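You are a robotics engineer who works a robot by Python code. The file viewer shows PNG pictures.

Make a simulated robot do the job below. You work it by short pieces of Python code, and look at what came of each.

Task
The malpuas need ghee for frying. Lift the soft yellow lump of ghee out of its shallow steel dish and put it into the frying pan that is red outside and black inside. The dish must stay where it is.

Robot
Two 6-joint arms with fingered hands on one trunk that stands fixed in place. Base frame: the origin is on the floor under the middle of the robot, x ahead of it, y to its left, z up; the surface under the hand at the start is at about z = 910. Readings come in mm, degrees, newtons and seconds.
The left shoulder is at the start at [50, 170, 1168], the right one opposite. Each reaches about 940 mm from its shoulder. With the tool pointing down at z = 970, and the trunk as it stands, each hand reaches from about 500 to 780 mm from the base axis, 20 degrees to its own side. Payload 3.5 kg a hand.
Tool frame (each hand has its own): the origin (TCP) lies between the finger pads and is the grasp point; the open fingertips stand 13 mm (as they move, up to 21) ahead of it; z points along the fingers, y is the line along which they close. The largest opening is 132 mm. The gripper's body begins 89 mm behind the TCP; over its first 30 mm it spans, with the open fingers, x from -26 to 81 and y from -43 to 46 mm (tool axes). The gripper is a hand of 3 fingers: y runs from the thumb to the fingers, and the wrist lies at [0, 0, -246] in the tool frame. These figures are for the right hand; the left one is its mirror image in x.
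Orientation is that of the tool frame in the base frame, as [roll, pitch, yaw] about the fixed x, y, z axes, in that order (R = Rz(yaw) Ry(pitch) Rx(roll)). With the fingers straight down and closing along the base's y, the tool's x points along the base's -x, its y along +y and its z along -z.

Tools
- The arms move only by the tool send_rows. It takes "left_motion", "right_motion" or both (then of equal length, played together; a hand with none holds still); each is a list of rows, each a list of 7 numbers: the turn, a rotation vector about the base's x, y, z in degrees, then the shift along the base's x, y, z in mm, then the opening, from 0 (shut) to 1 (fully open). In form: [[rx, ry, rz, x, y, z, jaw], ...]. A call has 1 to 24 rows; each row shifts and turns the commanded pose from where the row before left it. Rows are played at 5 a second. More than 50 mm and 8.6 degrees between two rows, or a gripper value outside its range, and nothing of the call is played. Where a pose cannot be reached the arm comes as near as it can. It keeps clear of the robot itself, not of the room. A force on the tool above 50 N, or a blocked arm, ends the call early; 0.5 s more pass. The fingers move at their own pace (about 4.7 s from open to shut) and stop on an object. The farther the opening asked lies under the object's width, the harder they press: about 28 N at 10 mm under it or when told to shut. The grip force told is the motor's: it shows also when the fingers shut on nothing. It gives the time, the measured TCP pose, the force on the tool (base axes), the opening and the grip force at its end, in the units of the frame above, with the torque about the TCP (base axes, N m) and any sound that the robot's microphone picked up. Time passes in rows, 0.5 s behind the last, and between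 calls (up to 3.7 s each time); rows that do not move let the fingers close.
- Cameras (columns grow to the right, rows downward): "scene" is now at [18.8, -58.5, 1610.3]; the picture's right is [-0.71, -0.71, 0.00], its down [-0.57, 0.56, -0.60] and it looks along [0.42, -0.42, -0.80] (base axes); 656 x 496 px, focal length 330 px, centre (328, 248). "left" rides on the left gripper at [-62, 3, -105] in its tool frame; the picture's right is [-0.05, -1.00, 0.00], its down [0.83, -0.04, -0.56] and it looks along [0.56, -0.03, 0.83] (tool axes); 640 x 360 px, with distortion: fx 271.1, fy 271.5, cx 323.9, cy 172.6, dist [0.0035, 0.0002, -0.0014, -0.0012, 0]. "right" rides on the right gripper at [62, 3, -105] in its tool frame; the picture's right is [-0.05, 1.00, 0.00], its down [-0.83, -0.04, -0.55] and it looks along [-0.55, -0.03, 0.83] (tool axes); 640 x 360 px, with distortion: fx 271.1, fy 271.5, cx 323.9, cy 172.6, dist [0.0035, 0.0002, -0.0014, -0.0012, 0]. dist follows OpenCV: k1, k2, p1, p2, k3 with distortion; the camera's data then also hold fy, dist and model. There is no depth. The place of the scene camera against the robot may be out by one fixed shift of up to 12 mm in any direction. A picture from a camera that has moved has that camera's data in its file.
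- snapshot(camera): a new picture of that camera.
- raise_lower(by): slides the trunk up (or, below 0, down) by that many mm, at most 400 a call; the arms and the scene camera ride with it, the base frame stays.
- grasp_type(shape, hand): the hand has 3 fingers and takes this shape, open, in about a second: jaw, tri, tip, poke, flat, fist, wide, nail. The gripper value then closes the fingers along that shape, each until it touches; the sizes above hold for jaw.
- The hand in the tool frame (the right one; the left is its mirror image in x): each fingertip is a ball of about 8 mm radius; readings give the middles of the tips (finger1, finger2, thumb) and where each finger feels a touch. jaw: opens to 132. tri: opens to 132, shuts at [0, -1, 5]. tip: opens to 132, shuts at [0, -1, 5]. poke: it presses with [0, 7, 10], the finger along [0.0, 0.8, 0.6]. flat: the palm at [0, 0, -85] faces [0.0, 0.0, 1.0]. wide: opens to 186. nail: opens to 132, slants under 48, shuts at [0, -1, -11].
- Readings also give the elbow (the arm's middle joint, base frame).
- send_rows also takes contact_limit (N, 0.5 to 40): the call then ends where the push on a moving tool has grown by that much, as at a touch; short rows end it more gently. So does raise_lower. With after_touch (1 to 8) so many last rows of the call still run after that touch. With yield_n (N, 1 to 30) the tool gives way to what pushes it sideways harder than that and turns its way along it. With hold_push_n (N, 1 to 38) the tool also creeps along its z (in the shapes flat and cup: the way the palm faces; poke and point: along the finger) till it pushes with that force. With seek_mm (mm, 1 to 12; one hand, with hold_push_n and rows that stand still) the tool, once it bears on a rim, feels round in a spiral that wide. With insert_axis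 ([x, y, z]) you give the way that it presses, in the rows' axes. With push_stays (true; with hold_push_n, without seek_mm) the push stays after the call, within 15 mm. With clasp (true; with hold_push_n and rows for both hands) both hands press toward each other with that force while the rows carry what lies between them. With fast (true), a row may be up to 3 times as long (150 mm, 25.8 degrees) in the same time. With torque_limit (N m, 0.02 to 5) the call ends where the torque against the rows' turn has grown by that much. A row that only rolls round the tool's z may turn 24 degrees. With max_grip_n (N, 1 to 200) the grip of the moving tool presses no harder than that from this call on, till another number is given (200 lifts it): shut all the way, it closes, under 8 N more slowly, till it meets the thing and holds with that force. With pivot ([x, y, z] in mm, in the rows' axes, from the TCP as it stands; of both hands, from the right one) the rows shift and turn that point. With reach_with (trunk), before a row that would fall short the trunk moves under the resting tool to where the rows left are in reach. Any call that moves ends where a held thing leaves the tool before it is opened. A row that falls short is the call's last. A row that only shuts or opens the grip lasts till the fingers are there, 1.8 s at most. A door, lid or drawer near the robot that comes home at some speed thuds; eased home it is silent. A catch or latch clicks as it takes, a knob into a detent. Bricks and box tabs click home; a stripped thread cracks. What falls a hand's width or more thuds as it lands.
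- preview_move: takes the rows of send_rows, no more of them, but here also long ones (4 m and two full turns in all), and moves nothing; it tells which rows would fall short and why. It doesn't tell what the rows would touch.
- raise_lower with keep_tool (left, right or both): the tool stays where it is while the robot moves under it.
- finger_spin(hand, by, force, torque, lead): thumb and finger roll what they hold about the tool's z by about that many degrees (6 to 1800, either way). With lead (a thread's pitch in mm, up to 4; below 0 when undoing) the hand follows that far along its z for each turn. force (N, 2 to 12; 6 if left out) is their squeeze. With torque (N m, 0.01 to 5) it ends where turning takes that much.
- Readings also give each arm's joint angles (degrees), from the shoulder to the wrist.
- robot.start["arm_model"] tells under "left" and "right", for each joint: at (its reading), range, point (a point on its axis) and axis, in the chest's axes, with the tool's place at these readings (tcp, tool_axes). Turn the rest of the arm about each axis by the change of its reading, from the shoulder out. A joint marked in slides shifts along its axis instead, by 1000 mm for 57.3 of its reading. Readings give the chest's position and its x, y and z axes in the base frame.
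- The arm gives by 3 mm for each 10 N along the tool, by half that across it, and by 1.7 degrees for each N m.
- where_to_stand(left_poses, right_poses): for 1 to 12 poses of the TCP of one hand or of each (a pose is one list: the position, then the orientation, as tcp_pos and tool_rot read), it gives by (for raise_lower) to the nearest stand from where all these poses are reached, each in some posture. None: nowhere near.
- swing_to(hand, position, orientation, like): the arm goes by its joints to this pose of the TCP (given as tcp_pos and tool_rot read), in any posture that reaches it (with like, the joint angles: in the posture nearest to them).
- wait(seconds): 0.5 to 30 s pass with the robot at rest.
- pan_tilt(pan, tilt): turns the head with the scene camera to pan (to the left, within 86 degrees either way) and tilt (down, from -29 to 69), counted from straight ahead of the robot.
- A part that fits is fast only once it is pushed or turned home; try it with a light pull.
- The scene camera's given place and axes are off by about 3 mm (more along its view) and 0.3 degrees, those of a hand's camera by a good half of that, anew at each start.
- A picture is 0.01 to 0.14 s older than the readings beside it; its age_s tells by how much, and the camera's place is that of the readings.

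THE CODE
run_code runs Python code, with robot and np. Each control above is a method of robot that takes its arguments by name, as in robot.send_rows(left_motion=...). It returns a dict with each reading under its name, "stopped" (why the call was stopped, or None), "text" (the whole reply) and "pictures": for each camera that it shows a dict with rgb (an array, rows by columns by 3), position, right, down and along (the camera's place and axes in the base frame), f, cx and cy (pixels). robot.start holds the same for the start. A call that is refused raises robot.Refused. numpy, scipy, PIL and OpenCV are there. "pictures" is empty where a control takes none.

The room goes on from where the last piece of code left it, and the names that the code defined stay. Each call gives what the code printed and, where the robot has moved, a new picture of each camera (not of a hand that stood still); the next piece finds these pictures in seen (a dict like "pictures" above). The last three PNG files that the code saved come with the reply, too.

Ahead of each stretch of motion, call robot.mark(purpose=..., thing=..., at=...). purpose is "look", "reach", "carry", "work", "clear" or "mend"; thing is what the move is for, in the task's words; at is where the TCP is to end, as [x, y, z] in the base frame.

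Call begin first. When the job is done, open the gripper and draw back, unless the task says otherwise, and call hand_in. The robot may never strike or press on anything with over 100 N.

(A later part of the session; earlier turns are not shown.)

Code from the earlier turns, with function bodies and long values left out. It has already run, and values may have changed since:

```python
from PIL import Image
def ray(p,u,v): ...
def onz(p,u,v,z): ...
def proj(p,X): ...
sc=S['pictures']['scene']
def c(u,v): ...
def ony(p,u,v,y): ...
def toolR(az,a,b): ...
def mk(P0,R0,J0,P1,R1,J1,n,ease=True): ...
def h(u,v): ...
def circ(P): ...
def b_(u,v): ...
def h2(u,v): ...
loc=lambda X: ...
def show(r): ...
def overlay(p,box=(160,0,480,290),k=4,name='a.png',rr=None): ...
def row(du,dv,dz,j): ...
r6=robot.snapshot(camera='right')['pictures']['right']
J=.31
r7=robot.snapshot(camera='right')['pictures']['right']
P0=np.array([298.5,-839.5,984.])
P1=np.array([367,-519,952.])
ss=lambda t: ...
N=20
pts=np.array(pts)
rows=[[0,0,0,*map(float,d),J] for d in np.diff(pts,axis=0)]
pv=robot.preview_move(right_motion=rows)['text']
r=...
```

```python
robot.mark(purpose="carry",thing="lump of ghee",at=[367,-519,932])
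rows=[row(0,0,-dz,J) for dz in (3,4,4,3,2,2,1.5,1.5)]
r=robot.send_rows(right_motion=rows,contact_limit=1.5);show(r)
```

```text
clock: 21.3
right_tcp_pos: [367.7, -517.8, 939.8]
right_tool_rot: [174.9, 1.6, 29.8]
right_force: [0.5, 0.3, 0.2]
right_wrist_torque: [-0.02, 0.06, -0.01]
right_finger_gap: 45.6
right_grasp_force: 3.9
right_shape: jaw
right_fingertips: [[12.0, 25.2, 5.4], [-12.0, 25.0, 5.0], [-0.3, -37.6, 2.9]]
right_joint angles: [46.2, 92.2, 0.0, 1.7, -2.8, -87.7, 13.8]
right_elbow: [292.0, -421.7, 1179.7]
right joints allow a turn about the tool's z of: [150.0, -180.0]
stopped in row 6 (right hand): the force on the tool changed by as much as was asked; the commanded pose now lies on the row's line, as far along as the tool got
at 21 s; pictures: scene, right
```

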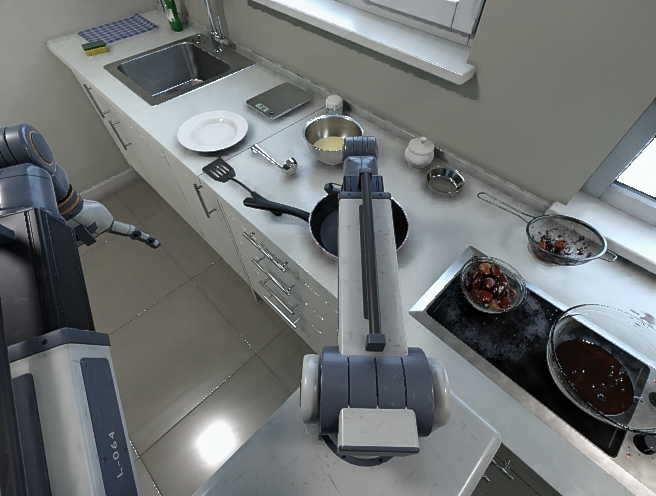

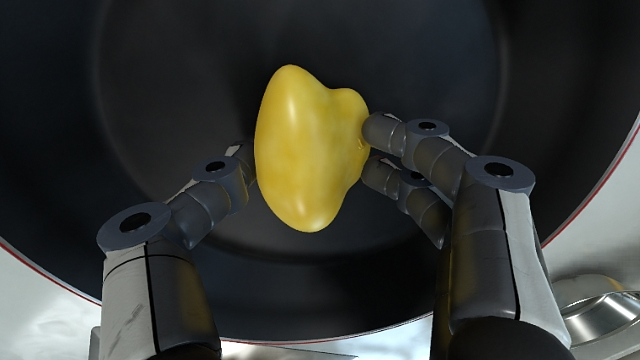

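```python
robot.mark(purpose="clear",thing="lump of ghee",at=[368,-518,1100])
rows=[row(0,0,0,.62)]+[row(0,0,dz,j) for dz,j in zip((5,10,18,25,28,28,24,15,7),(.66,.70,.74,.78,.82,.86,.9,.9,.9))]
r=robot.send_rows(right_motion=rows);show(r)
s=robot.snapshot(camera='scene')['pictures']['scene']
A=Image.new('RGB',(1440,600))
A.paste(Image.fromarray(sc['rgb']).crop((380,120,500,220)).resize((720,600),Image.LANCZOS),(0,0))
A.paste(Image.fromarray(s['rgb']).crop((380,120,500,220)).resize((720,600),Image.LANCZOS),(720,0));A.save('a.png')
```

```text
clock: 25.0
right_tcp_pos: [368.5, -516.9, 1097.1]
right_tool_rot: [175.0, 1.6, 29.8]
right_force: [-0.1, 0.1, 0.2]
right_wrist_torque: [-0.02, -0.01, -0.02]
right_finger_gap: 118.4
right_grasp_force: 0.0
right_shape: jaw
right_fingertips: [[12.3, 67.5, 5.8], [-12.3, 68.0, 5.3], [0.3, -68.5, 4.4]]
right_joint angles: [45.9, 111.4, 0.0, 3.7, -2.9, -106.9, 13.2]
right_elbow: [300.7, -424.8, 1306.9]
right joints allow a turn about the tool's z of: [150.0, -180.0]
at 25 s; pictures: scene, right, a.png
```

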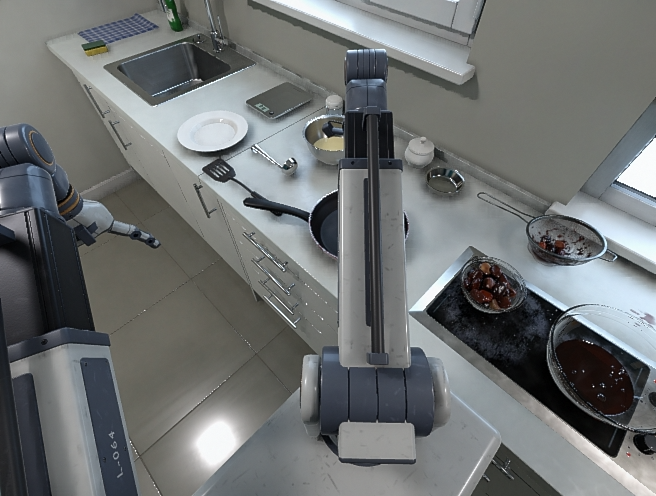

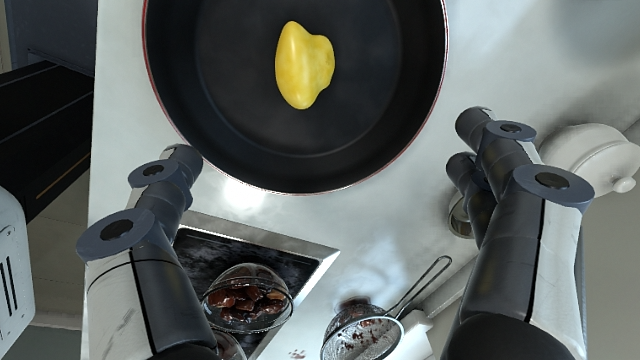

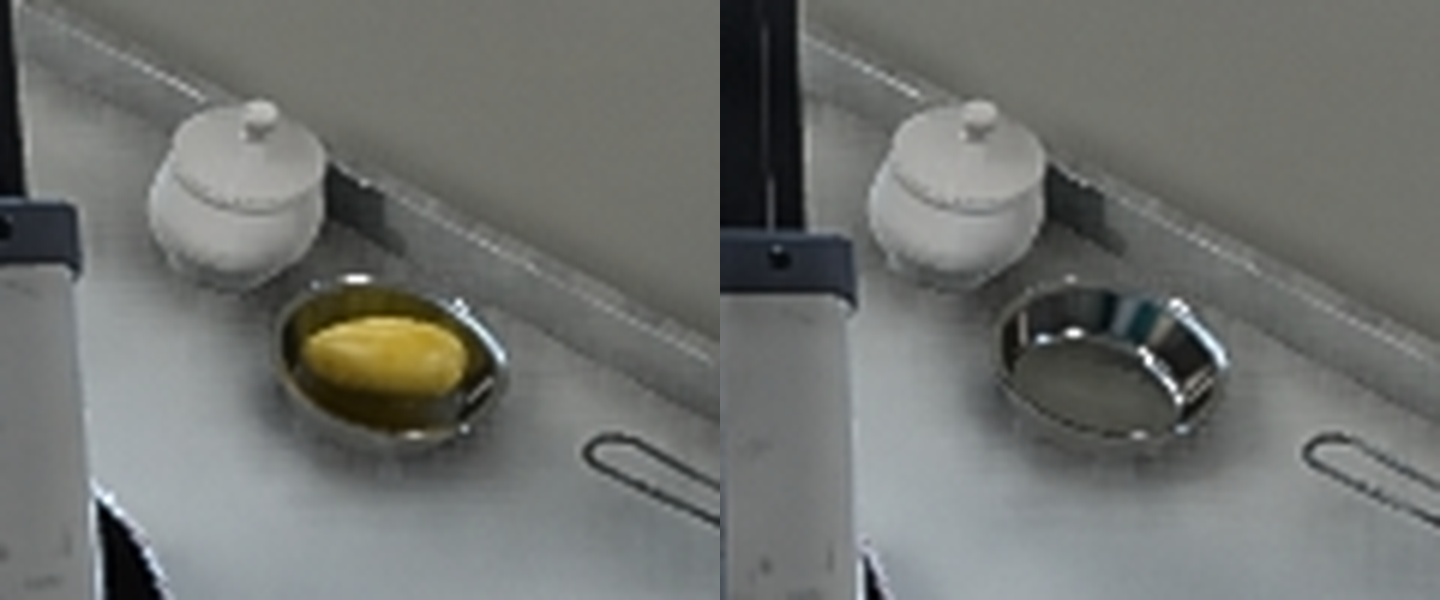

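Request:
hand_in()

```text
Handed in.
```

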